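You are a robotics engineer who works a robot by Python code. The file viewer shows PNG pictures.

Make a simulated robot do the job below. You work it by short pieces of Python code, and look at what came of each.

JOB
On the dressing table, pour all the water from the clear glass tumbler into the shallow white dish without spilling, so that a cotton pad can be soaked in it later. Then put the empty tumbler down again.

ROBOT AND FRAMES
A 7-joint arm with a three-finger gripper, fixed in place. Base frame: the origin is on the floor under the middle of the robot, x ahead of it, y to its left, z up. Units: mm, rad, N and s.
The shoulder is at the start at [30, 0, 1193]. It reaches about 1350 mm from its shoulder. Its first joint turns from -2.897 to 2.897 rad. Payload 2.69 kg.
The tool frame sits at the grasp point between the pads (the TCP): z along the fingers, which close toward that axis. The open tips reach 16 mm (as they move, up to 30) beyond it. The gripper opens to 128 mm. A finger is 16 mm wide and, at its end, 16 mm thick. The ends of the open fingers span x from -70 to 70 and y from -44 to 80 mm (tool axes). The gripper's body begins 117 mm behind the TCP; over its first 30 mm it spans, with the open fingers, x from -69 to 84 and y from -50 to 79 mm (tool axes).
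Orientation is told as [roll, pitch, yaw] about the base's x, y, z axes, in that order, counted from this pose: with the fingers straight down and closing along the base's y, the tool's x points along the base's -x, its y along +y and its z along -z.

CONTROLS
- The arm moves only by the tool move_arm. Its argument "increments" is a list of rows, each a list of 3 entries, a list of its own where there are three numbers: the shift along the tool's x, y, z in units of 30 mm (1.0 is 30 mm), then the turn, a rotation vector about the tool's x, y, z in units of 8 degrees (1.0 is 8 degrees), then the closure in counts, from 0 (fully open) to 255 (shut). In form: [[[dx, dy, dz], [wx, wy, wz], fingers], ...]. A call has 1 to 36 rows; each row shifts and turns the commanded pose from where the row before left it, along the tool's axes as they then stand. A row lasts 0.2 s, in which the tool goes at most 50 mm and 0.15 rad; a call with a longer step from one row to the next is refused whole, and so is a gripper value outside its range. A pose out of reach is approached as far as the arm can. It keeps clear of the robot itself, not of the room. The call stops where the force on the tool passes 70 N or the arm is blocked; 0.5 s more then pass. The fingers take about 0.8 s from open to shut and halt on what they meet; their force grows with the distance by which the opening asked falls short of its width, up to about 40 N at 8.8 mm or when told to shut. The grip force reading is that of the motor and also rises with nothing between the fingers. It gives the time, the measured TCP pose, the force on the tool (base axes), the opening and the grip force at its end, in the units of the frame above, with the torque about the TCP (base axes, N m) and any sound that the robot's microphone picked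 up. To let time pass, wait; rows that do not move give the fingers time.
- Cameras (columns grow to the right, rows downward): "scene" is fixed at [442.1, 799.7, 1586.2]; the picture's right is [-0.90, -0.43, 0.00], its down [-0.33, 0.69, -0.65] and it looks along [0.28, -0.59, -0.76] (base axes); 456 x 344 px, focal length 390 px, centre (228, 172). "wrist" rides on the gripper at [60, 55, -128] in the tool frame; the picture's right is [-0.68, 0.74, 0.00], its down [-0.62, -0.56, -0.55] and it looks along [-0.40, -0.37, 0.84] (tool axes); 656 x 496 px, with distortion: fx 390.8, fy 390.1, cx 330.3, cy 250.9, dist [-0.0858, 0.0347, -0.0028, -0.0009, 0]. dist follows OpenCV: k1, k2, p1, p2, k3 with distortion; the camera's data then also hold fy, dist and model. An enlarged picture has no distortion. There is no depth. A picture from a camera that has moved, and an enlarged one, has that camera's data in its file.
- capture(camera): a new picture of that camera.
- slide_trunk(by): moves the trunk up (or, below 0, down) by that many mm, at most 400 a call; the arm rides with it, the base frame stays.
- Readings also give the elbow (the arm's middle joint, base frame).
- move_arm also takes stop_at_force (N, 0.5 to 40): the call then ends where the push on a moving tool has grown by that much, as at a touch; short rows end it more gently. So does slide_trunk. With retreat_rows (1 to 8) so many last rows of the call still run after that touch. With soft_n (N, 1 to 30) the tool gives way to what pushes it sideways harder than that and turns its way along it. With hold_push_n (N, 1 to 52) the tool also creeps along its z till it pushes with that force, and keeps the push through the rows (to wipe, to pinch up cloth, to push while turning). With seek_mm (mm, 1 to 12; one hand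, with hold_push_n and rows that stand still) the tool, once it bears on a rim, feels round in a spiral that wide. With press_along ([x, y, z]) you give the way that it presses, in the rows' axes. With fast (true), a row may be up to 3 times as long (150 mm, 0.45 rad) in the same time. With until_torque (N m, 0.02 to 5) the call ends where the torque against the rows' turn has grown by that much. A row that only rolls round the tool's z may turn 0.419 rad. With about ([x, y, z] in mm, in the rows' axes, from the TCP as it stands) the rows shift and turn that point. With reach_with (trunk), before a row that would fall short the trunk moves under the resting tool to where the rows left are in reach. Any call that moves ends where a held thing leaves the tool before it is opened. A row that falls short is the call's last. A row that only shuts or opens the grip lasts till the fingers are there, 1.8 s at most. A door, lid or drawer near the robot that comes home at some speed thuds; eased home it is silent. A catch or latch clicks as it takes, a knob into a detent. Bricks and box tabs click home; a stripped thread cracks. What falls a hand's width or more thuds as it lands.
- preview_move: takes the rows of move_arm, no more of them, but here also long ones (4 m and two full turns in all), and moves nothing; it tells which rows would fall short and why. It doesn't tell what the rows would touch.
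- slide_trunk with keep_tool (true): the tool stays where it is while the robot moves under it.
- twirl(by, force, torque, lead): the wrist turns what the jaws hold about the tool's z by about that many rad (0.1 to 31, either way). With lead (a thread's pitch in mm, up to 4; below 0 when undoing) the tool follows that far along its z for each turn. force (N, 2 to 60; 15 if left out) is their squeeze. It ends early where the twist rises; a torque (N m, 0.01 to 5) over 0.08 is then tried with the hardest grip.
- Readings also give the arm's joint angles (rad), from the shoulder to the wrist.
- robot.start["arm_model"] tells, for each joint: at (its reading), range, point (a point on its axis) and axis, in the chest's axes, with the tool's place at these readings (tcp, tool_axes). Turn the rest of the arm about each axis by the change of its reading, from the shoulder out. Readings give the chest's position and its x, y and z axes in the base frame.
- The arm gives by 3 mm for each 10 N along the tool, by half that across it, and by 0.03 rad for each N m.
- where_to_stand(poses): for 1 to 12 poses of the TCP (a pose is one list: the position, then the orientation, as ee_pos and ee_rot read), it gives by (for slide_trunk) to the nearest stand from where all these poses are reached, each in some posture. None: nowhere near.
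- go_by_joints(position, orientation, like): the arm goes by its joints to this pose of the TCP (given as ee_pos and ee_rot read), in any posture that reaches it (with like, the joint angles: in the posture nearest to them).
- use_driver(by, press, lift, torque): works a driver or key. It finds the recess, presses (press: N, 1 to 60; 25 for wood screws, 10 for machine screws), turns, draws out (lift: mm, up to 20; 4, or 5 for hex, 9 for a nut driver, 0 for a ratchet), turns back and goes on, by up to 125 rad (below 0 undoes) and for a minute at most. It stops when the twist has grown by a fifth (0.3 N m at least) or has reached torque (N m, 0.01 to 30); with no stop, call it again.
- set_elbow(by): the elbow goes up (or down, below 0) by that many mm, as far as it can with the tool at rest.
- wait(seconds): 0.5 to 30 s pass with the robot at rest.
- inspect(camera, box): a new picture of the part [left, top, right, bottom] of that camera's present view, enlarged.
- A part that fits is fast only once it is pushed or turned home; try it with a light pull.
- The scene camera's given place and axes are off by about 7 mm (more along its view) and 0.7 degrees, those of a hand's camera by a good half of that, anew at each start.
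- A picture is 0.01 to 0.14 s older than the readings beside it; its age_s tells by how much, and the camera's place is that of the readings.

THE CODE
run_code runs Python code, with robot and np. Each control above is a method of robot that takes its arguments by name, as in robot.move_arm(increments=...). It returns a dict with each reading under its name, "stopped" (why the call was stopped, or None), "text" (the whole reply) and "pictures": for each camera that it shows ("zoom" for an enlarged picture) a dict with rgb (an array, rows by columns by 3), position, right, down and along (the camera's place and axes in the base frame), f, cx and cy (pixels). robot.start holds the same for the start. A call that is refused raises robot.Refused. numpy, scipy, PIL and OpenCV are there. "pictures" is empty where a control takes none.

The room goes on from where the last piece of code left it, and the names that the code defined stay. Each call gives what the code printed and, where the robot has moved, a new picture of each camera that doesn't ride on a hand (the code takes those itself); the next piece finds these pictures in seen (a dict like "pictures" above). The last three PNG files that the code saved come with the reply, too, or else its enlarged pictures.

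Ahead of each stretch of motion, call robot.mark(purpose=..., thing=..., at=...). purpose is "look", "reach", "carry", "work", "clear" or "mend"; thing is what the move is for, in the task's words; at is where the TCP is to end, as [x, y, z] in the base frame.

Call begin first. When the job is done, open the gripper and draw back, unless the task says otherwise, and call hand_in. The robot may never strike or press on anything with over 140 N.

Request:
begin()

```text
The code runs in /workdir/runs/start0.
time_s: 0.0
ee_pos: [634.2, -14.8, 1115.9]
ee_rot: [0.001, 0.0, 0.0]
contact_force: [0.0, -0.5, 0.6]
wrist_torque: [0.0, -0.01, 0.0]
finger_gap: 127.9
grasp_force: 0.1
joint angles: [0.026, -0.014, 0.564, 1.696, 0.0, 0.895, -0.026]
elbow: [208.0, -4.5, 1679.2]
trunk travel left (down, up): [-140.0, 210.0]
chest position: [0.7, 0.2, 1193.2]
chest axes: [[1.0, 0.0004, -0.0001], [-0.0004, 1.0, 0.0], [0.0001, 0.0, 1.0]]
at 0 s; pictures: scene
```

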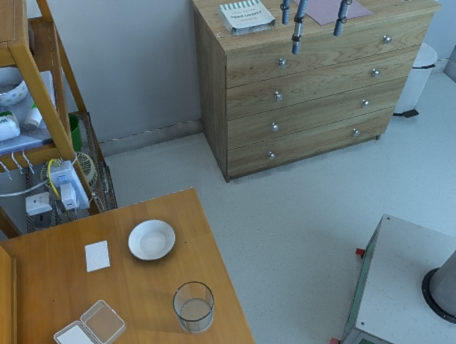

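```python
from PIL import Image
import cv2
print(robot.start.keys())
print(robot.start['arm_model'])
s=robot.start['pictures']['scene']
print({k:v for k,v in s.items() if k!='rgb'})
def sv(p,n,sc=1):
    im=Image.fromarray(p['rgb']); 
    if sc!=1: im=im.resize((int(im.width*sc),int(im.height*sc)),Image.BICUBIC)
    im.save(n)
sv(s,'s0.png',2.5)
w0=robot.capture(camera='wrist')['pictures']['wrist']
print({k:v for k,v in w0.items() if k!='rgb'})
sv(w0,'w0.png',1.5)
z0=robot.inspect(camera='scene',box=[110,200,250,344])['pictures']['zoom']
print({k:v for k,v in z0.items() if k!='rgb'}, z0['rgb'].shape)
sv(z0,'z0.png')
```

```text
dict_keys(['stopped', 'text', 'time_s', 'ee_pos', 'ee_rot', 'contact_force', 'wrist_torque', 'finger_gap', 'grasp_force', 'joint angles', 'elbow', 'trunk travel left (down, up)', 'chest position', 'chest axes', 'pictures', 'arm_model'])
{'at': [0.02548, -0.01344, 0.56392, 1.69629, 0.0, 0.89483, -0.02583], 'range': [[-2.86234, 2.86234], [-1.46608, 2.05949], [-0.45379, 1.65806], [0.03491, 2.56563], [-2.86234, 2.86234], [-2.00713, 2.00713], [-3.00197, 3.00197]], 'point': [[29.9, 0.0, -177.7], [29.9, 0.0, 0.3], [26.2, 0.1, 275.8], [208.6, -4.6, 487.2], [363.7, -8.5, 420.5], [633.6, -15.4, 204.0], [633.6, -15.4, 134.0]], 'axis': [[0.0001, 0.0, -1.0], [0.0254, 0.9997, 0.0], [0.0254, 0.9997, 0.0], [0.0254, 0.9997, 0.0], [0.7799, -0.0198, -0.6256], [0.0254, 0.9997, 0.0], [0.0001, 0.0, -1.0]], 'slides': [False, False, False, False, False, False, False], 'tcp': [633.6, -15.4, -76.0], 'tool_axes': [[-1.0, -0.0004, -0.0001], [-0.0004, 1.0, 0.0], [0.0001, 0.0, -1.0]]}
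{'position': array([ 442.1,  799.7, 1586.2]), 'right': array([-0.9026, -0.4305,  0.    ]), 'down': array([-0.3273,  0.6862, -0.6496]), 'along': array([ 0.2797, -0.5863, -0.7603]), 'f': 390.0, 'cx': 228.0, 'cy': 172.0, 'age_s': 0.044}
{'position': array([ 573.7,   39. , 1244.1]), 'right': array([0.6763, 0.7365, 0.0017]), 'down': array([ 0.6153, -0.5662,  0.5484]), 'along': array([ 0.405 , -0.3698, -0.8362]), 'f': 390.8, 'cx': 330.3, 'cy': 250.9, 'fy': 390.1, 'dist': array([-0.0858,  0.0347, -0.0028, -0.0009,  0.    ]), 'model': 'radial', 'age_s': 0.029}
{'position': array([ 442.1,  799.7, 1586.2]), 'right': array([-0.9026, -0.4305,  0.    ]), 'down': array([-0.3273,  0.6862, -0.6496]), 'along': array([ 0.2797, -0.5863, -0.7603]), 'f': 931.7, 'cx': 342.7, 'cy': -66.9, 'age_s': 0.044} (344, 456, 3)
at 0 s; pictures: s0.png, w0.png, z0.png
```

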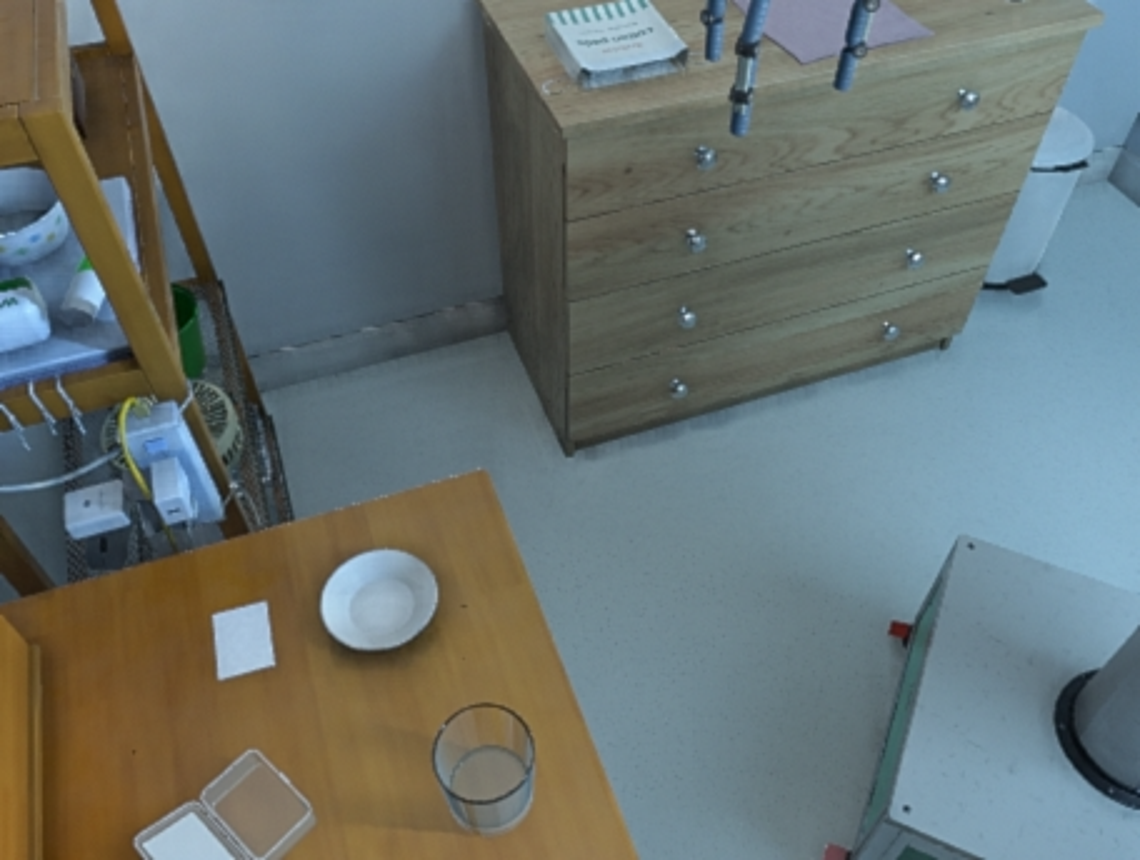

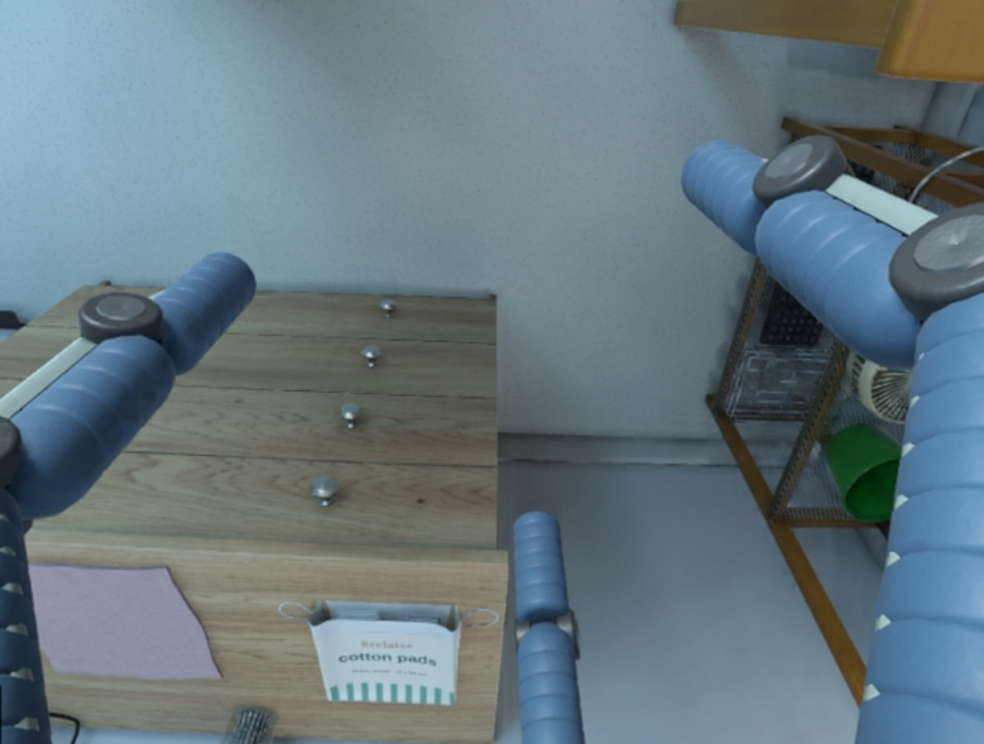

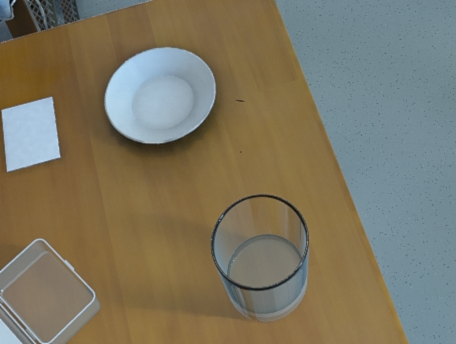

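```python
zg=robot.inspect(camera='scene',box=[155,276,235,336])['pictures']['zoom']; sv(zg,'zg.png',2)
zd=robot.inspect(camera='scene',box=[112,210,192,270])['pictures']['zoom']; sv(zd,'zd.png',2)
zw=robot.inspect(camera='wrist',box=[536,0,656,90])['pictures']['zoom']; sv(zw,'zw.png',1)
for p in (zg,zd,zw): print({k:v for k,v in p.items() if k!='rgb'},p['rgb'].shape)
```

```text
{'position': array([ 442.1,  799.7, 1586.2]), 'right': array([-0.9026, -0.4305,  0.    ]), 'down': array([-0.3273,  0.6862, -0.6496]), 'along': array([ 0.2797, -0.5863, -0.7603]), 'f': 2223.1, 'cx': 416.1, 'cy': -591.8, 'age_s': 0.044} (344, 456, 3)
{'position': array([ 442.1,  799.7, 1586.2]), 'right': array([-0.9026, -0.4305,  0.    ]), 'down': array([-0.3273,  0.6862, -0.6496]), 'along': array([ 0.2797, -0.5863, -0.7603]), 'f': 2223.1, 'cx': 661.2, 'cy': -215.6, 'age_s': 0.044} (344, 456, 3)
{'position': array([ 573.7,   39. , 1244.1]), 'right': array([0.6763, 0.7365, 0.0017]), 'down': array([ 0.6153, -0.5662,  0.5484]), 'along': array([ 0.405 , -0.3698, -0.8362]), 'f': 1956.3, 'cx': -1064.3, 'cy': 1325.4, 'age_s': 0.029} (502, 656, 3)
at 0 s; pictures: zg.png, zd.png, zw.png
```

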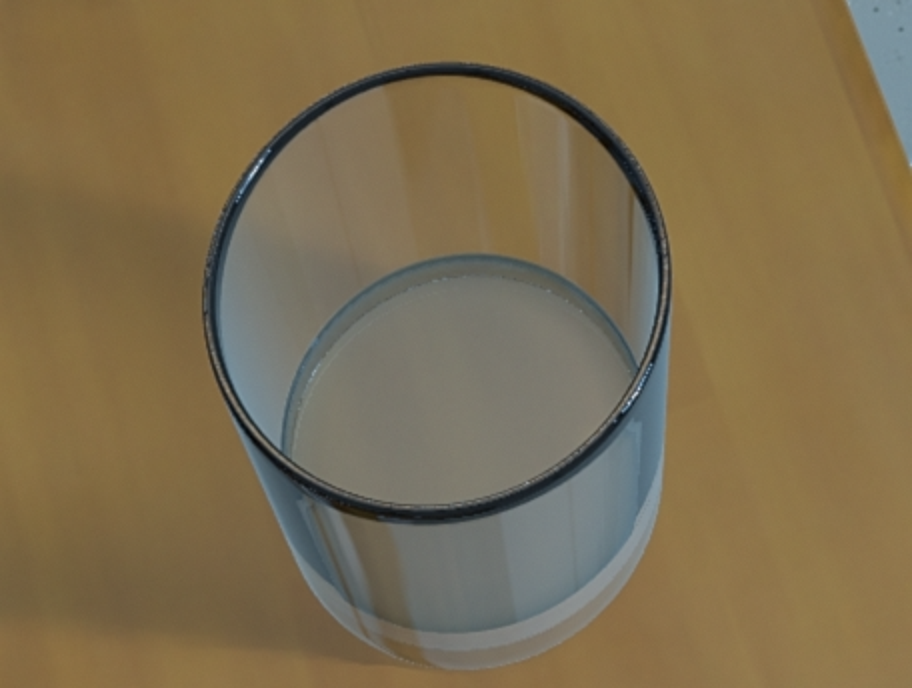

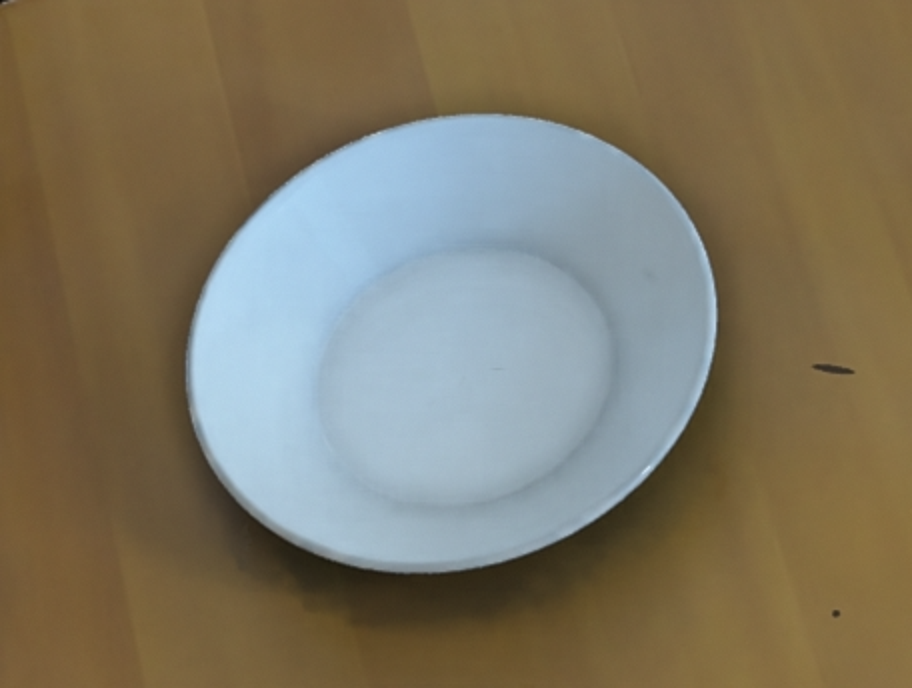

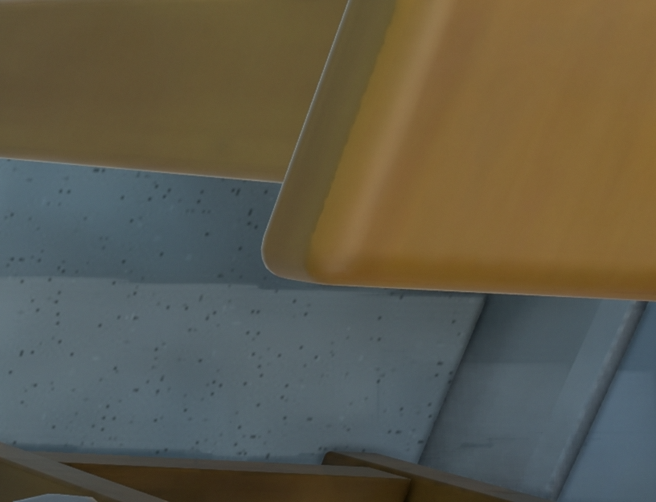

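```python
zc=robot.inspect(camera='scene',box=[153,168,233,228])['pictures']['zoom']; sv(zc,'zc.png',2)
def ray(p,u,v):
    if 'dist' in p and p.get('dist') is not None:
        K=np.array([[p['f'],0,p['cx']],[0,p.get('fy',p['f']),p['cy']],[0,0,1.]])
        x,y=cv2.undistortPoints(np.array([[[u,v]]],float),K,np.array(p['dist']))[0,0]
    else:
        x=(u-p['cx'])/p['f']; y=(v-p['cy'])/p['f']
    d=np.array(p['along'])+x*np.array(p['right'])+y*np.array(p['down'])
    return np.array(p['position'],float),d/np.linalg.norm(d)
def onz(p,u,v,z):
    o,d=ray(p,u,v); return o+d*(z-o[2])/d[2]
def tri(rs):
    A=np.zeros((3,3));b=np.zeros(3)
    for o,d in rs:
        M=np.eye(3)-np.outer(d,d);A+=M;b+=M@o
    x=np.linalg.solve(A,b)
    return x,[np.linalg.norm(np.cross(x-o,d)) for o,d in rs]
def proj(p,X):
    X=np.atleast_2d(X)-p['position']
    z=X@p['along']; x=X@p['right']/z; y=X@p['down']/z
    if p.get('dist') is not None:
        k1,k2,p1,p2,k3=p['dist']; r2=x*x+y*y; k=1+k1*r2+k2*r2**2+k3*r2**3
        x,y=x*k+2*p1*x*y+p2*(r2+2*x*x), y*k+p1*(r2+2*y*y)+2*p2*x*y
    return np.c_[p['cx']+p['f']*x,p['cy']+p.get('fy',p['f'])*y]
print(tri([ray(s,194,187.5),ray(zw,330,278)]))
def circ(P):
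    A=np.c_[2*P[:,0],2*P[:,1],np.ones(len(P))]; b=(P[:,:2]**2).sum(1)
    c=np.linalg.lstsq(A,b,rcond=None)[0]; r=np.sqrt(c[2]+c[0]**2+c[1]**2)
    return c[:2].round(1),round(r,1),np.std(np.hypot(*(P[:,:2]-c[:2]).T)).round(2)
grim=np.array([(450,61),(203,305),(672,275),(420,521),(300,112),(600,118),(240,425),(620,425),(530,497),(310,494),(225,205),(655,195)])/2
drim=np.array([(490,113),(186,370),(717,315),(420,573),(290,180),(620,150),(690,220),(650,478),(540,550),(240,503),(225,247),(300,547)])/2
gbot=np.array([(470,671),(560,650),(620,603),(655,530),(390,657),(330,613)])/2
for z in (700,720,740,760,780,800,820,840,860,880):
    print(z,[circ(np.array([onz(p,u,v,z) for u,v in pts])) for p,pts in ((zg,grim),(zg,gbot),(zd,drim))])
```

```text
(array([815.59408417, 240.86643161, 745.73006915]), [np.float64(3.882251931348293), np.float64(3.8822519313486543)])
700 [(array([671.1, 507.3]), np.float64(48.0), np.float64(0.22)), (array([644.9, 538.9]), np.float64(37.4), np.float64(0.32)), (array([848.3, 409.7]), np.float64(60.2), np.float64(0.29))]
720 [(array([665.9, 513.9]), np.float64(46.9), np.float64(0.21)), (array([640.3, 544.8]), np.float64(36.6), np.float64(0.31)), (array([839.1, 418.5]), np.float64(58.8), np.float64(0.28))]
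740 [(array([660.7, 520.5]), np.float64(45.9), np.float64(0.21)), (array([635.7, 550.7]), np.float64(35.7), np.float64(0.3)), (array([830. , 427.3]), np.float64(57.5), np.float64(0.28))]
760 [(array([655.6, 527.1]), np.float64(44.8), np.float64(0.2)), (array([631.1, 556.6]), np.float64(34.9), np.float64(0.3)), (array([820.8, 436.1]), np.float64(56.1), np.float64(0.27))]
780 [(array([650.4, 533.7]), np.float64(43.7), np.float64(0.2)), (array([626.6, 562.5]), np.float64(34.1), np.float64(0.29)), (array([811.6, 444.9]), np.float64(54.8), np.float64(0.26))]
800 [(array([645.2, 540.3]), np.float64(42.6), np.float64(0.19)), (array([622. , 568.3]), np.float64(33.2), np.float64(0.28)), (array([802.5, 453.7]), np.float64(53.4), np.float64(0.26))]
820 [(array([640.1, 546.9]), np.float64(41.5), np.float64(0.19)), (array([617.4, 574.2]), np.float64(32.4), np.float64(0.27)), (array([793.3, 462.5]), np.float64(52.0), np.float64(0.25))]
840 [(array([634.9, 553.5]), np.float64(40.4), np.float64(0.18)), (array([612.8, 580.1]), np.float64(31.5), np.float64(0.27)), (array([784.1, 471.3]), np.float64(50.7), np.float64(0.24))]
860 [(array([629.7, 560.1]), np.float64(39.4), np.float64(0.18)), (array([608.2, 586. ]), np.float64(30.7), np.float64(0.26)), (array([775. , 480.1]), np.float64(49.3), np.float64(0.24))]
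880 [(array([624.6, 566.7]), np.float64(38.3), np.float64(0.17)), (array([603.7, 591.9]), np.float64(29.8), np.float64(0.25)), (array([765.8, 488.9]), np.float64(48.0), np.float64(0.23))]
at 0 s; pictures: zc.png
```

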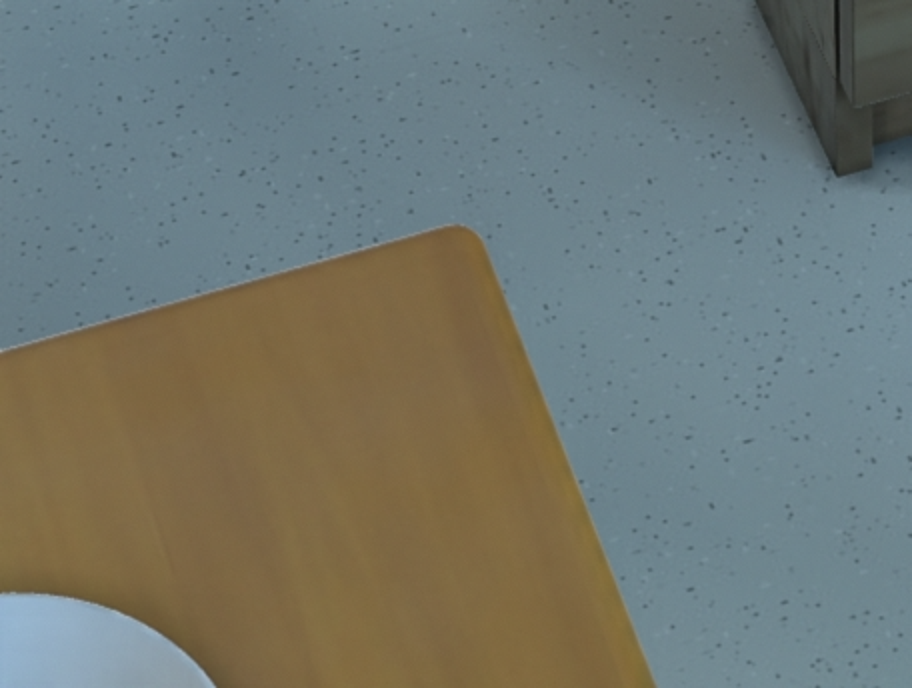

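```python
from scipy.spatial.transform import Rotation as Ro, Slerp
R0=np.diag([-1.,1,-1])
def Rof(rpy): return Ro.from_euler('xyz',rpy).as_matrix()@R0
def rpy(R): return Ro.from_matrix(R@R0.T).as_euler('xyz')
def pose(r): return np.array(r['ee_pos'],float),Rof(r['ee_rot'])
def rows(start,poses,g):
    p,R=start; out=[]
    gs=g if hasattr(g,'__len__') else [g]*len(poses)
    for (q,S),gg in zip(poses,gs):
        out.append([(R.T@(q-p)/30).tolist(),(Ro.from_matrix(R.T@S).as_rotvec()/np.radians(8)).tolist(),int(round(gg))]); p,R=q,S
    return out
def Rt(az,tilt):
    # tool y toward azimuth az when upright; tilt swings tool z toward az
    a=np.radians(az);t=np.radians(tilt);h=np.array([np.cos(a),np.sin(a),0]);up=np.array([0,0,1.])
    z=-up*np.cos(t)+h*np.sin(t); y=h*np.cos(t)+up*np.sin(t)
    return np.c_[np.cross(y,z),y,z]
for n,(u,v) in dict(corner=(194,187.5),near=(255,343),side=(0,241),pad=(97,256),box=(100,320),box2=(70,338),mirror=(16,260),mirror2=(16,343),bl=(130,343),bm=(195,343)).items(): print(n,onz(s,u,v,747).round())
st=pose(robot.start)
az=29.3;h=np.array([np.cos(np.radians(az)),np.sin(np.radians(az)),0])
lipT=np.array([0,-40,-22.])
P=[(np.array([635,553,960.]),Rt(42,0)),(np.array([635,553,818.]),Rt(42,0)),(np.array([635,553,900.]),Rt(42,0))]
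for t,zl in ((30,880),(50,850),(70,805),(85,800),(100,810)):
    R=Rt(az,t); P.append((np.array([815,441,zl])+12*h-R@lipT,R))
print(robot.preview_move(increments=rows(st,P,0))['text'])
print(robot.where_to_stand(poses=[list(p)+list(rpy(R)) for p,R in P])['text'])
# wrist camera model in tool frame
Rs=st[1]; camT=dict(position=Rs.T@(w0['position']-st[0]),right=Rs.T@w0['right'],down=Rs.T@w0['down'],along=Rs.T@w0['along'])
def wcam(p,R):
    c={k:w0[k] for k in ('f','fy','cx','cy','dist')}
    c['position']=p+R@camT['position']
    for k in ('right','down','along'): c[k]=R@camT[k]
    return c
th=np.linspace(0,2*np.pi,60)
def ring(c,r): return np.c_[c[0]+r*np.cos(th),c[1]+r*np.sin(th),np.full(60,c[2])]
im=w0['rgb'].copy()
for (p,a),col in zip((([635,540,1020],48),([635,553,950],42),([635,553,890],42)),((255,0,0),(0,255,0),(255,255,0))):
    c=wcam(np.array(p,float),Rt(a,0))
    for rg in (ring((635,553,840),40),ring((635,553,747),35),ring((815,441,772),55)):
        cv2.polylines(im,[proj(c,rg).round().astype(np.int32)],True,col,1)
    print(p,[onz(c,u,v,747).round()[:2] for u,v in ((0,0),(328,0),(655,0))])
Image.fromarray(im).save('plan.png')
zf=robot.inspect(camera='scene',box=[265,0,365,75])['pictures']['zoom']; sv(zf,'zf.png',2)
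```

```text
corner [811. 243. 747.]
near [501. 547. 747.]
side [1161.  595.  747.]
pad [920. 526. 747.]
box [819. 646. 747.]
box2 [852. 703. 747.]
mirror [1087.  617.  747.]
mirror2 [945. 758. 747.]
bl [734. 657. 747.]
bm [613. 600. 747.]
every row is in reach
by: 0.0
[635, 540, 1020] [array([333., 597.]), array([625., 621.]), array([917., 653.])]
[635, 553, 950] [array([392., 640.]), array([633., 635.]), array([876., 636.])]
[635, 553, 890] [array([436., 639.]), array([634., 635.]), array([832., 635.])]
at 0 s; pictures: scene, plan.png, zf.png
```

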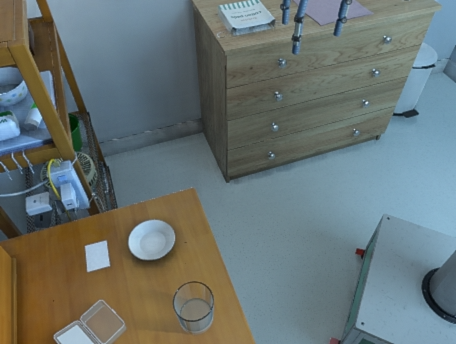

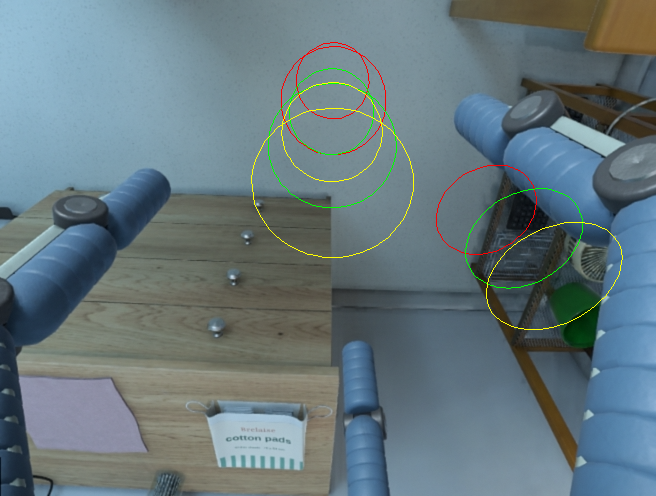

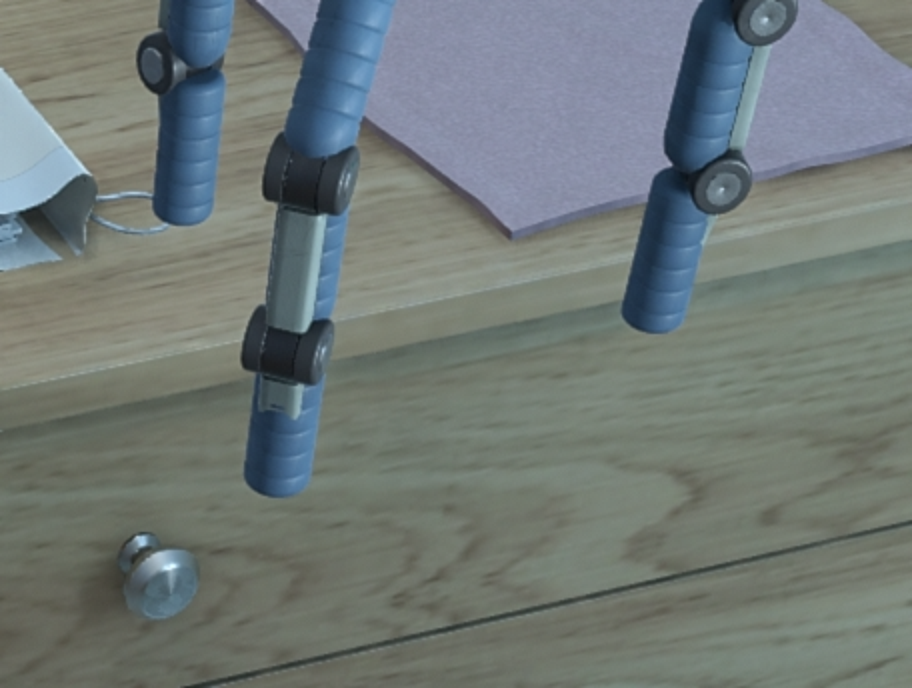

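```python
def ss(u): return u*u*(3-2*u)
def bez(Ps,u):
    Ps=[np.array(p,float) for p in Ps]
    while len(Ps)>1: Ps=[(1-u)*a+u*b for a,b in zip(Ps[:-1],Ps[1:])]
    return Ps[0]
def chk(rw): return max(np.linalg.norm(r[0])*30 for r in rw),max(np.linalg.norm(r[1])*np.radians(8) for r in rw)
def arclen(fn,n,prof=ss):
    us=np.linspace(0,1,400); Q=np.array([fn(u) for u in us]); L=np.r_[0,np.cumsum(np.linalg.norm(np.diff(Q,axis=0),axis=1))]
    return [np.interp(prof((i+1)/n)*L[-1],L,us) for i in range(n)]
tgt=[635,551,950]
B=[st[0],(634,330,1116),(635,545,1100),tgt]
n=22
us=arclen(lambda u:bez(B,u),n)
P=[(bez(B,u),Rt(90+(42-90)*ss((i+1)/n),0)) for i,u in enumerate(us)]
rw=rows(st,P,0);print(chk(rw))
robot.mark(purpose='reach',thing='clear glass tumbler',at=tgt)
r1=robot.move_arm(increments=rw);print(r1['text'])
w1=robot.capture(camera='wrist')['pictures']['wrist']; sv(w1,'w1.png',2)
```

```text
(np.float64(43.4163993390821), np.float64(0.05696251142496904))
time_s: 4.9
ee_pos: [634.1, 548.8, 948.5]
ee_rot: [-0.001, -0.004, -0.835]
contact_force: [0.6, 0.1, -0.5]
wrist_torque: [0.01, 0.0, -0.01]
finger_gap: 127.9
grasp_force: 0.0
joint angles: [-0.738, 0.536, 0.515, 1.23, -0.005, 0.862, 1.578]
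elbow: [326.6, 269.6, 1525.4]
joints allow a turn about the tool's z of: [1.396, -4.538]
trunk travel left (down, up): [-140.0, 210.0]
chest position: [0.6, 0.3, 1193.2]
chest axes: [[1.0, 0.0004, 0.0], [-0.0004, 1.0, -0.0001], [0.0, 0.0001, 1.0]]
at 5 s; pictures: scene, w1.png
```

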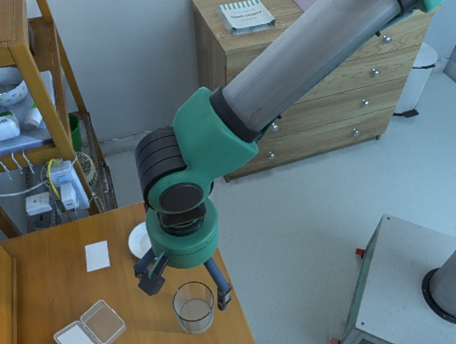

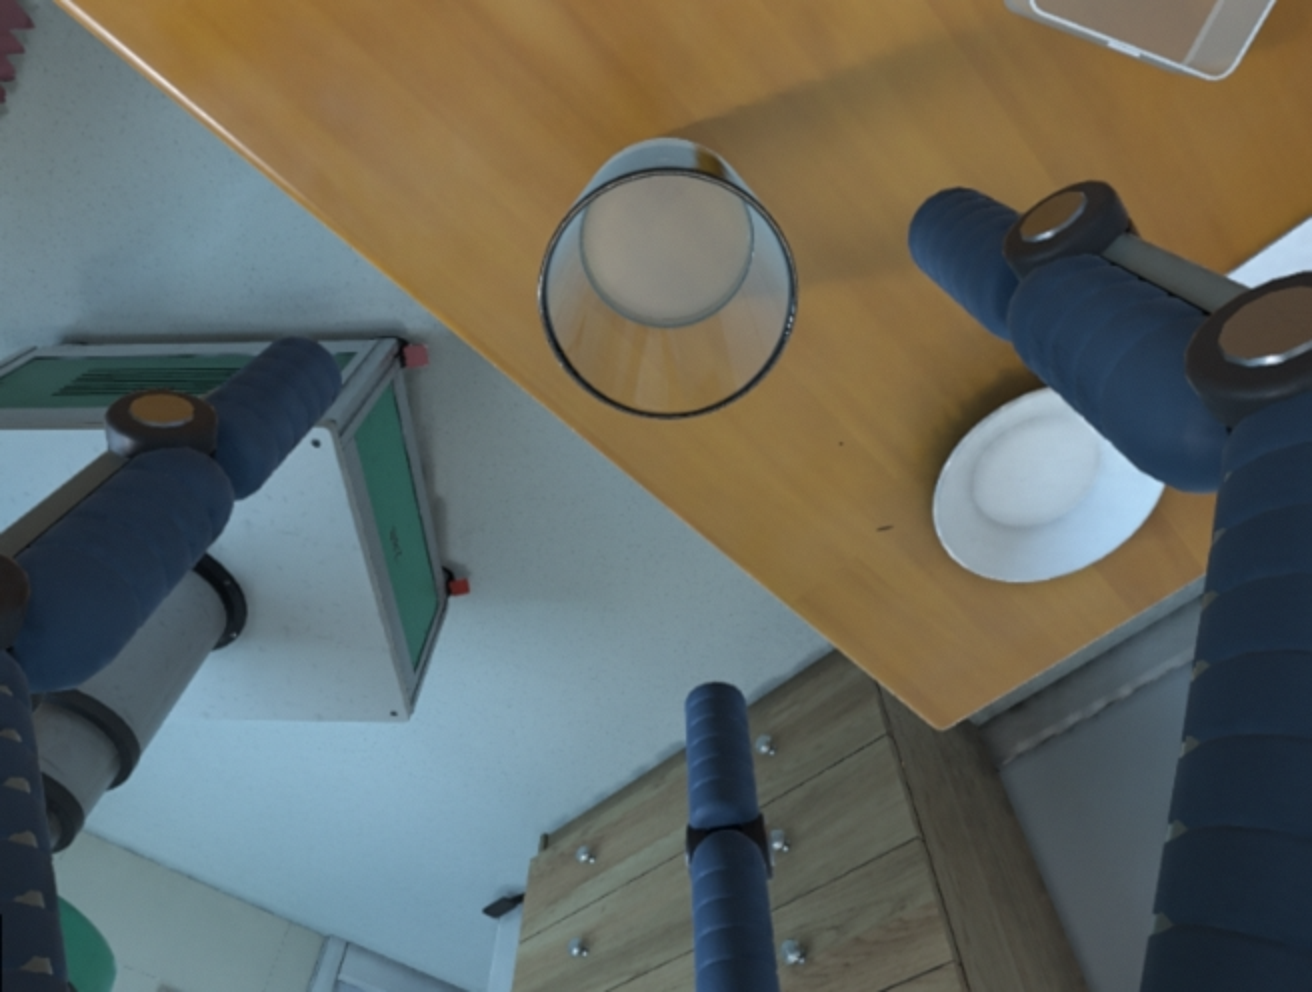

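```python
s1=seen['scene']
wg=robot.inspect(camera='wrist',box=[230,60,440,220])['pictures']['zoom']; sv(wg,'wg.png',1.5)
wd=robot.inspect(camera='wrist',box=[380,185,630,375])['pictures']['zoom']; sv(wd,'wd.png',1.5)
zh=robot.inspect(camera='scene',box=[60,100,340,320])['pictures']['zoom']; sv(zh,'zh.png',2.5)
```

```text
at 5 s; pictures: wg.png, wd.png, zh.png
```

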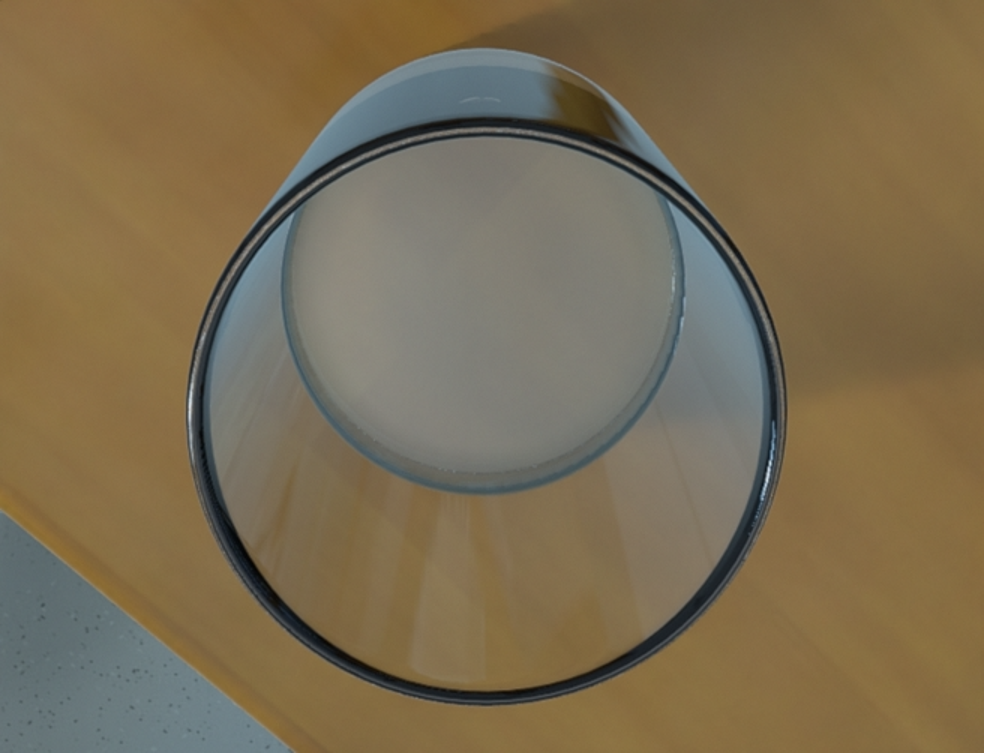

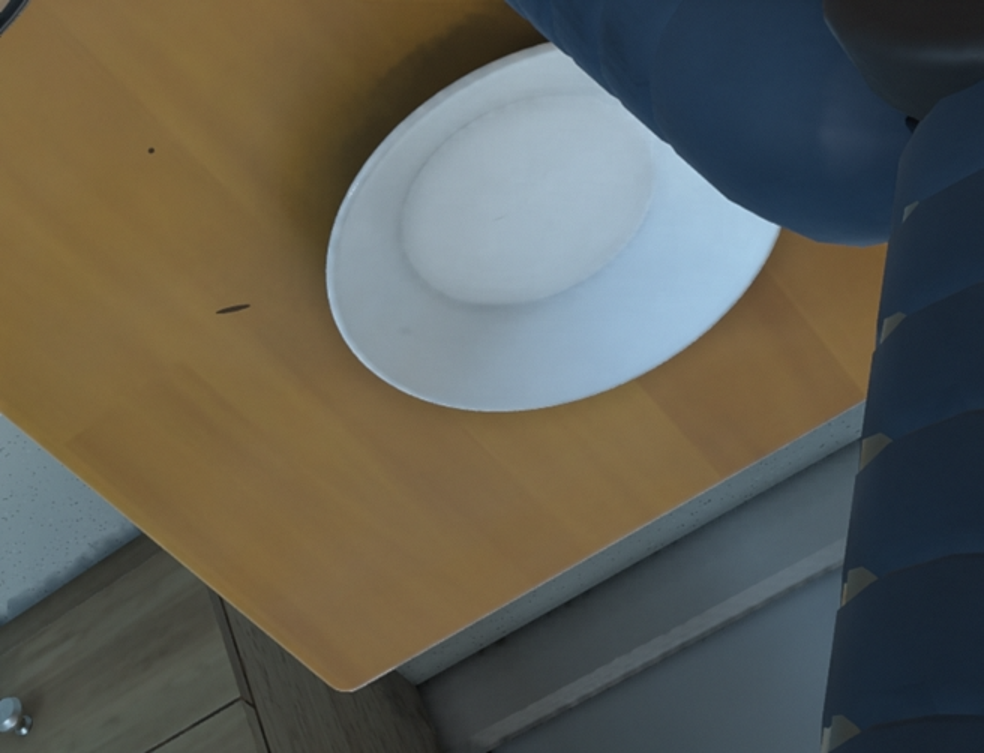

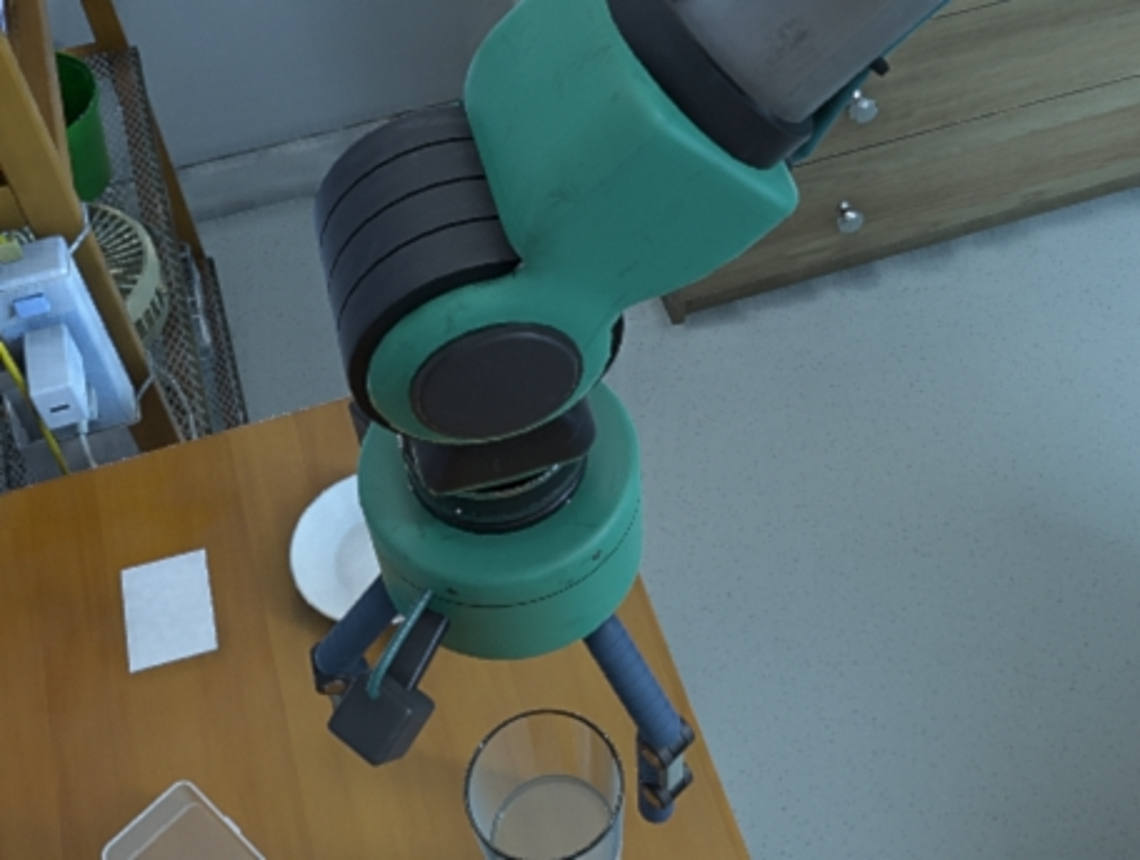

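```python
fa=robot.inspect(camera='wrist',box=[435,85,555,175])['pictures']['zoom']; sv(fa,'fa.png')
fb=robot.inspect(camera='wrist',box=[70,162,190,252])['pictures']['zoom']; sv(fb,'fb.png')
fc=robot.inspect(camera='wrist',box=[300,332,420,422])['pictures']['zoom']; sv(fc,'fc.png')
wgrim=np.array([(480,118),(186,410),(787,405),(490,706),(300,178),(225,275),(690,190),(755,280),(225,565),(320,661),(660,660),(745,570)])/1.5
wgbot=np.array([(480,48),(420,58),(370,84),(540,57),(590,82)])/1.5
wdrim=np.array([(327,270),(500,411),(350,348),(400,390),(640,377),(720,317),(775,238),(350,188),(400,122),(470,73),(540,44)])/1.5
for z in (745,750,755,770,775,780,835,840,845,850):
    print(z,[circ(np.array([onz(p,u,v,z) for u,v in pts])) for p,pts in ((wg,wgrim),(wd,wdrim))])
print(tri([ray(zd,833/2,369/2),ray(wd,233/1.5,309/1.5)]),tri([ray(zd,836/2,613.5/2),ray(wd,151.5/1.5,150.5/1.5)]))
```

```text
745 [(array([638.2, 513.4]), np.float64(57.3), np.float64(0.49)), (array([835.2, 415.2]), np.float64(60.9), np.float64(0.33))]
750 [(array([638.2, 515.2]), np.float64(56.5), np.float64(0.48)), (array([832.2, 418.5]), np.float64(60.0), np.float64(0.32))]
755 [(array([638.1, 516.9]), np.float64(55.6), np.float64(0.48)), (array([829.2, 421.7]), np.float64(59.1), np.float64(0.32))]
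770 [(array([638. , 522.1]), np.float64(53.0), np.float64(0.45)), (array([820.1, 431.4]), np.float64(56.3), np.float64(0.3))]
775 [(array([637.9, 523.9]), np.float64(52.1), np.float64(0.45)), (array([817.1, 434.6]), np.float64(55.4), np.float64(0.3))]
780 [(array([637.9, 525.6]), np.float64(51.3), np.float64(0.44)), (array([814.1, 437.8]), np.float64(54.5), np.float64(0.29))]
835 [(array([637.2, 544.8]), np.float64(41.8), np.float64(0.36)), (array([780.8, 473.3]), np.float64(44.4), np.float64(0.24))]
840 [(array([637.2, 546.6]), np.float64(40.9), np.float64(0.35)), (array([777.8, 476.5]), np.float64(43.5), np.float64(0.23))]
845 [(array([637.1, 548.3]), np.float64(40.0), np.float64(0.34)), (array([774.8, 479.8]), np.float64(42.5), np.float64(0.23))]
850 [(array([637.1, 550.1]), np.float64(39.2), np.float64(0.34)), (array([771.7, 483. ]), np.float64(41.6), np.float64(0.22))]
(array([737.69774142, 417.65534637, 780.07112882]), [np.float64(1.3120543908989635), np.float64(1.312054390898935)]) (array([710.57570648, 464.81331641, 780.6136104 ]), [np.float64(2.479405757698135), np.float64(2.4794057576982826)])
at 5 s; pictures: fa.png, fb.png, fc.png
```

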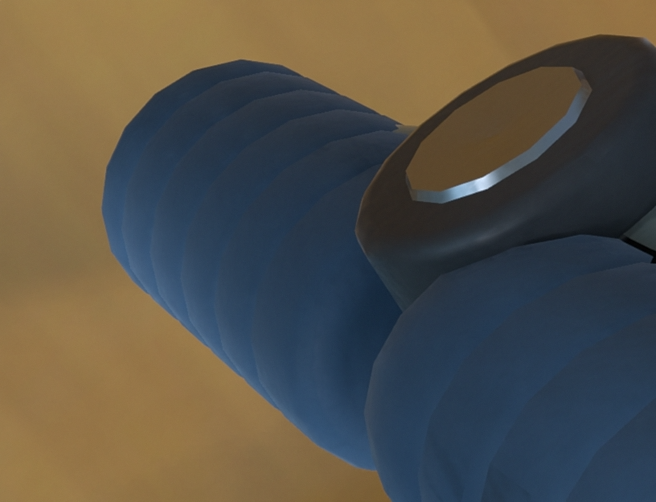

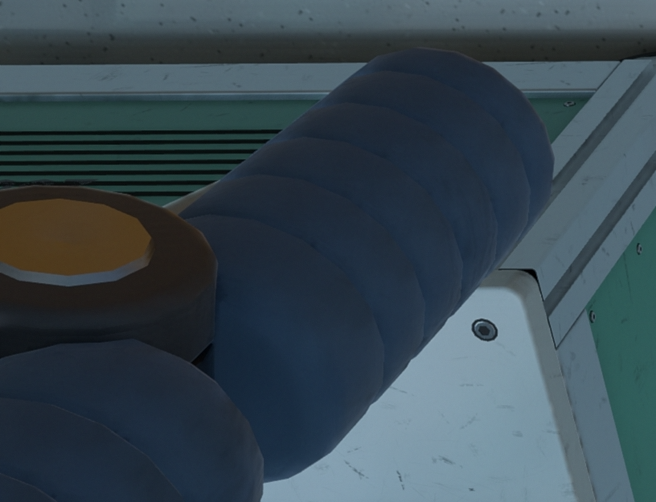

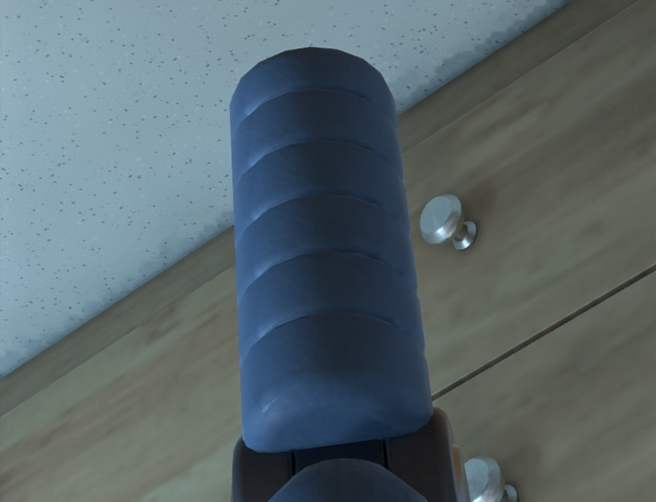

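```python
za=robot.inspect(camera='scene',box=[170,260,250,320])['pictures']['zoom']
zb=robot.inspect(camera='scene',box=[350,205,430,265])['pictures']['zoom']
zb2=robot.inspect(camera='scene',box=[320,284,400,344])['pictures']['zoom']
zk=robot.inspect(camera='scene',box=[200,50,360,170])['pictures']['zoom']
Image.fromarray(np.vstack([np.hstack([za['rgb'],zb['rgb']]),np.hstack([zb2['rgb'],zk['rgb']])])).save('m1.png')
wb=robot.inspect(camera='wrist',box=[150,280,270,370])['pictures']['zoom']; sv(wb,'wb.png')
wk=robot.inspect(camera='wrist',box=[270,355,450,490])['pictures']['zoom']; sv(wk,'wk.png')
```

```text
at 5 s; pictures: m1.png, wb.png, wk.png
```

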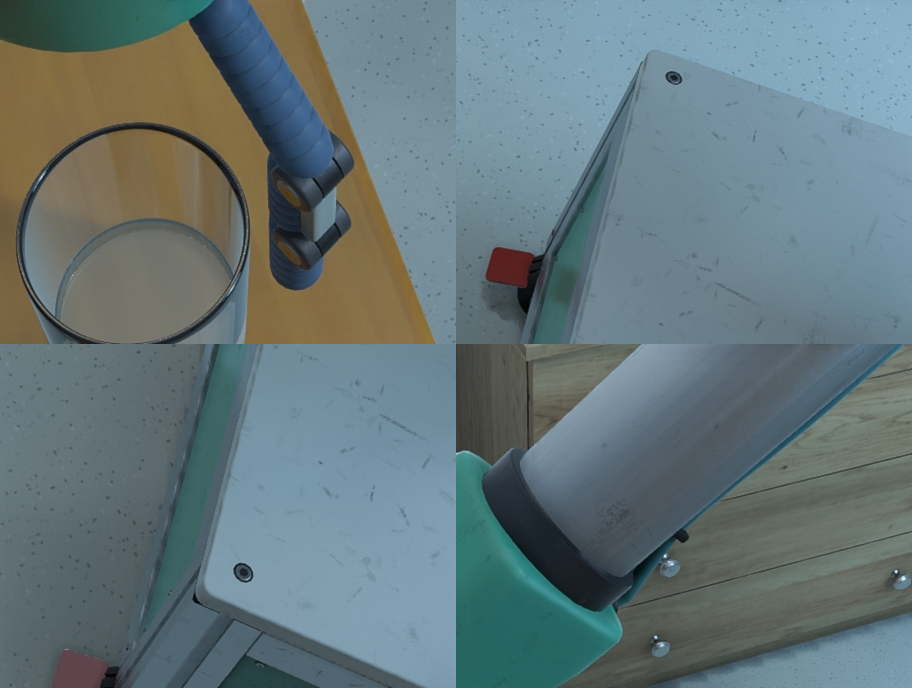

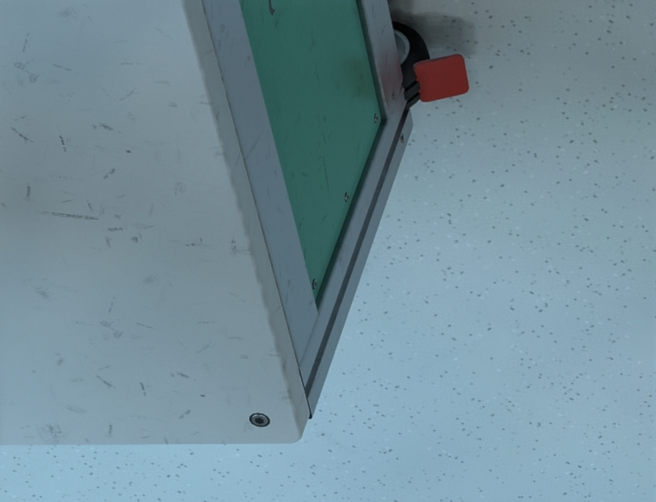

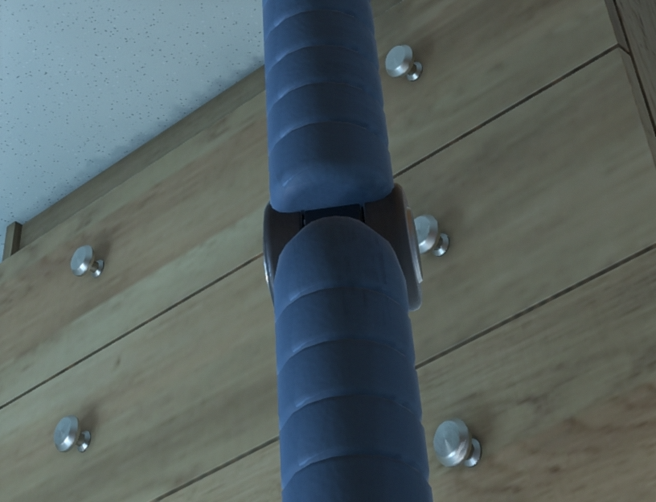

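```python
from scipy.optimize import least_squares
T0=st;T1=pose(r1)
def cor(p,T,x):
    q={k:v for k,v in p.items() if k!='rgb'}
    if T is None: dp=x[0:3];dR=Ro.from_rotvec(x[3:6]/1000).as_matrix()
    else: dp=T[1]@x[6:9];dR=Ro.from_rotvec(T[1]@x[9:12]/1000).as_matrix()
    q['position']=p['position']+dp
    for k in('right','down','along'):q[k]=dR@p[k]
    return q
pts={
'A':[(zd,None,416.5,184.5,.5),(wd,T1,233/1.5,309/1.5,1)],
'B':[(zd,None,418,306.7,.5),(wd,T1,151.5/1.5,150.5/1.5,1)],
'C':[(zc,None,237,110.5,1.5),(wd,T1,345/1.5,697/1.5,3),(zw,T0,322,282,6)],
'm1':[(zd,None,325,137.5,1),(wd,T1,270,220.7,1.5)],
'm2':[(zd,None,249,184.5,1),(wd,T1,333.3,144.7,1.5)],
's1':[(zb,None,674-456,77.5,.5),(wb,T1,259.5,420,1)],
's2':[(zb2,None,243.5,572.5-344,.5),(fb,T1,484.5,329.5,1)],
'k1':[(zk,None,660.5-456,648.5-344,1),(fc,T1,441,218,1.5),(w0,T0,388/1.5,306/1.5,3)],
'k2':[(zk,None,670-456,567.5-344,1),(wk,T1,423,234,2),(w0,T0,371/1.5,354/1.5,3)],
'k3':[(s,None,696/2.5,241/2.5,2),(wk,T1,452,442,2),(w0,T0,350/1.5,413/1.5,3)],
'k4':[(zf,None,81,291.5,1),(w0,T0,324/1.5,489/1.5,3)],
'k5':[(zk,None,902-456,580-344,1),(wk,T1,82,260,2)],
}
FA=np.radians([90,-30,210])
def fing(T,i,z,rad=72): return T[0]+T[1]@np.array([rad*np.cos(FA[i]),rad*np.sin(FA[i]),z])
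sides=[(fa,T1,T1,0,[(150,296),(250,382),(300,78),(380,112)]),(fb,T1,T1,1,[(330,92),(235,170),(500,266),(415,360)]),(fc,T1,T1,2,[(232,170),(237,290),(403,165),(416,280)]),
(zf,None,T0,0,[(123.5,225),(156.5,225)]),(zf,None,T0,2,[(78,85),(109,85)]),(zf,None,T0,1,[(315,135),(347,137.5)])]
tips=[(fa,T1,T1,0,[(103,208),(108,163),(125,123),(155,92),(195,70),(240,60)]),(fb,T1,T1,1,[(415,47),(455,53),(490,67),(522,92),(544,124),(554,160)]),(fc,T1,T1,2,[(245,76),(275,55),(312,47),(350,55),(380,72)]),
(zf,None,T0,0,[(138.5,248)]),(zf,None,T0,2,[(91.5,112.5)]),(zf,None,T0,1,[(326.5,166)]),(za,None,T1,1,[(296,290),(271,268),(322,268)])]
rings=[(zg,None,grim,'g'),(wg,T1,wgrim,'g'),(zg,None,gbot,'b'),(wg,T1,wgbot,'b'),(zd,None,drim,'d'),(wd,T1,wdrim,'d')]
names=list(pts)
def res(x,v=False):
    r=list(x[0:3]/6)+list(x[3:6]/9)+list(x[6:9]/3)+list(x[9:12]/5)
    zt,gx,gy,gz,gR,gr,dx,dy,dz,dR,rf,ztip=x[12:24]
    r+=[(rf-8)/.5,(ztip-14)/1]
    for i,nm in enumerate(names):
        X=x[24+3*i:27+3*i]
        for p,T,u,vv,sg in pts[nm]:
            e=(proj(cor(p,T,x),X)[0]-[u,vv])/p['f']*1000/sg; r+=list(e)
            if v:print(nm,e.round(1),X.round(1))
        if nm in 'AB': r.append((X[2]-zt)/.3)
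        if nm=='C': r.append((X[2]-zt+1)/1.5)
    a=x[24+15:27+15];b=x[24+18:27+18]; r+=[(a[2]-b[2])/1,(a[0]-b[0])/1,(a[1]+b[1])/1.5]
    for p,Tc,T,i,uv in sides:
        c=cor(p,Tc,x)
        for u,vv in uv:
            o,d=ray(c,u,vv);n=np.cross(d,T[1][:,2]);n/=np.linalg.norm(n); r.append((abs(n@(fing(T,i,0)-o))-rf)/(.4 if Tc is not None else .8))
    for p,Tc,T,i,uv in tips:
        c=cor(p,Tc,x);F=fing(T,i,ztip)
        for u,vv in uv: r.append((np.linalg.norm(onz(c,u,vv,F[2])-F)-rf)/(.5 if Tc is not None else 1))
    for p,T,uv,k in rings:
        c=cor(p,T,x);cx,cy,cz,R={'g':(gx,gy,gz,gR),'b':(gx,gy,zt+.5,gr),'d':(dx,dy,dz,dR)}[k]
        for u,vv in uv: q=onz(c,u,vv,cz); r.append((np.hypot(q[0]-cx,q[1]-cy)-R)/.5)
    return np.array(r)
x0=np.r_[np.zeros(12),760,635,550,850,40,35,812,440,780,55,8,14,np.concatenate([tri([ray(p,u,v) for p,T,u,v,_ in pts[n]])[0] for n in names])]
sol=least_squares(res,x0,loss='soft_l1');xs=sol.x
sd=np.sqrt(np.diag(np.linalg.inv(sol.jac.T@sol.jac)))
print(xs[:12].round(1));print(xs[12:24].round(1));print(sd[12:24].round(1));rr=res(xs,True);print(np.sqrt(np.mean(rr**2)),rr[-110:].round(1))
```

```text
[ 1.4 -4.3  1.6  2.9 -2.5 -2.1  1.3  3.   2.8  1.   1.8 -1.7]
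[747.  638.1 550.1 838.7  40.6  35.8 819.3 437.2 770.2  55.6   7.8  13.8]
[2.1 0.4 0.6 1.8 0.2 0.6 1.1 1.1 2.3 0.3 0.1 1. ]
A [0.7 0.3] [751.  399.3 747. ]
A [0.6 0. ] [751.  399.3 747. ]
B [0.3 0.4] [722.2 449.5 747. ]
B [0.3 0.2] [722.2 449.5 747. ]
C [-0.4  0.1] [813.  238.8 747. ]
C [-0.2 -0.3] [813.  238.8 747. ]
C [-1.   0.1] [813.  238.8 747. ]
m1 [0.4 0.1] [791.7 403.9 763.9]
m1 [ 0.2 -0. ] [791.7 403.9 763.9]
m2 [0.3 0. ] [813.8 432.6 752.9]
m2 [ 0.1 -0.1] [813.8 432.6 752.9]
s1 [-0.8  1. ] [ 249.4 -222.6  326.8]
s1 [-2.5  0.9] [ 249.4 -222.6  326.8]
s2 [-3.2  0. ] [249.  218.8 326.7]
s2 [-4.5  0.1] [249.  218.8 326.7]
k1 [ 0.1 -0.2] [ 812.3 -474.2  173. ]
k1 [ 0.5 -0.1] [ 812.3 -474.2  173. ]
k1 [-0.4 -0.9] [ 812.3 -474.2  173. ]
k2 [ 0.1 -0.1] [ 813.  -475.2  362.5]
k2 [ 0.6 -0. ] [ 813.  -475.2  362.5]
k2 [-0.3 -0.6] [ 813.  -475.2  362.5]
k3 [0.6 1.2] [ 812.8 -474.6  539.5]
k3 [0.5 0.2] [ 812.8 -474.6  539.5]
k3 [-0.1  0.1] [ 812.8 -474.6  539.5]
k4 [0.2 0.2] [ 812.  -471.4  705.2]
k4 [0.2 0.3] [ 812.  -471.4  705.2]
k5 [0.3 0.4] [ 474.3 -817.7  174.6]
k5 [0.7 0.4] [ 474.3 -817.7  174.6]
0.8134407909695648 [ 0.2  0.2  0.2  0.3  0.3  0.4  0.7  0.4  0.1  0.4 -2.5  0.3 -1.4 -0.2
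  1.4  0.2  0.7  0.7 -0.4 -0.2 -0.4  0.8  0.7 -0.8  0.5  0.1  0.2 -0.4
  0.3  0.1  0.4  0.8  0.6  0.3  0.2 -0.2 -0.3 -0.1  0.1  0.   0.  -1.
 -0.8 -0.5 -0.9 -0.2 -3.2 -1.1 -0.4 -1.1 -1.8  1.4  0.5 -0.2 -0.4 -0.1
  0.6 -0.4 -0.4 -0.3 -0.1  0.7  0.1 -0.6  0.4 -0.2 -0.5 -1.4  1.2 -0.7
  0.9 -0.3  0.2 -0.3  1.   0.5 -0.3  1.5  2.3  0.7 -0.1 -0.5 -0.2 -0.1
 -0.3 -0.4 -0.8  0.1  0.3 -0.6 -0.6  0.4 -1.  -1.2  0.9 -0.  -0.5  1.
 -0.4 -0.   0.1  0.3  0.3  1.5 -0.5 -1.1  0.2  0.8 -0.   0. ]
at 5 s; pictures: none, as the robot has not moved
```

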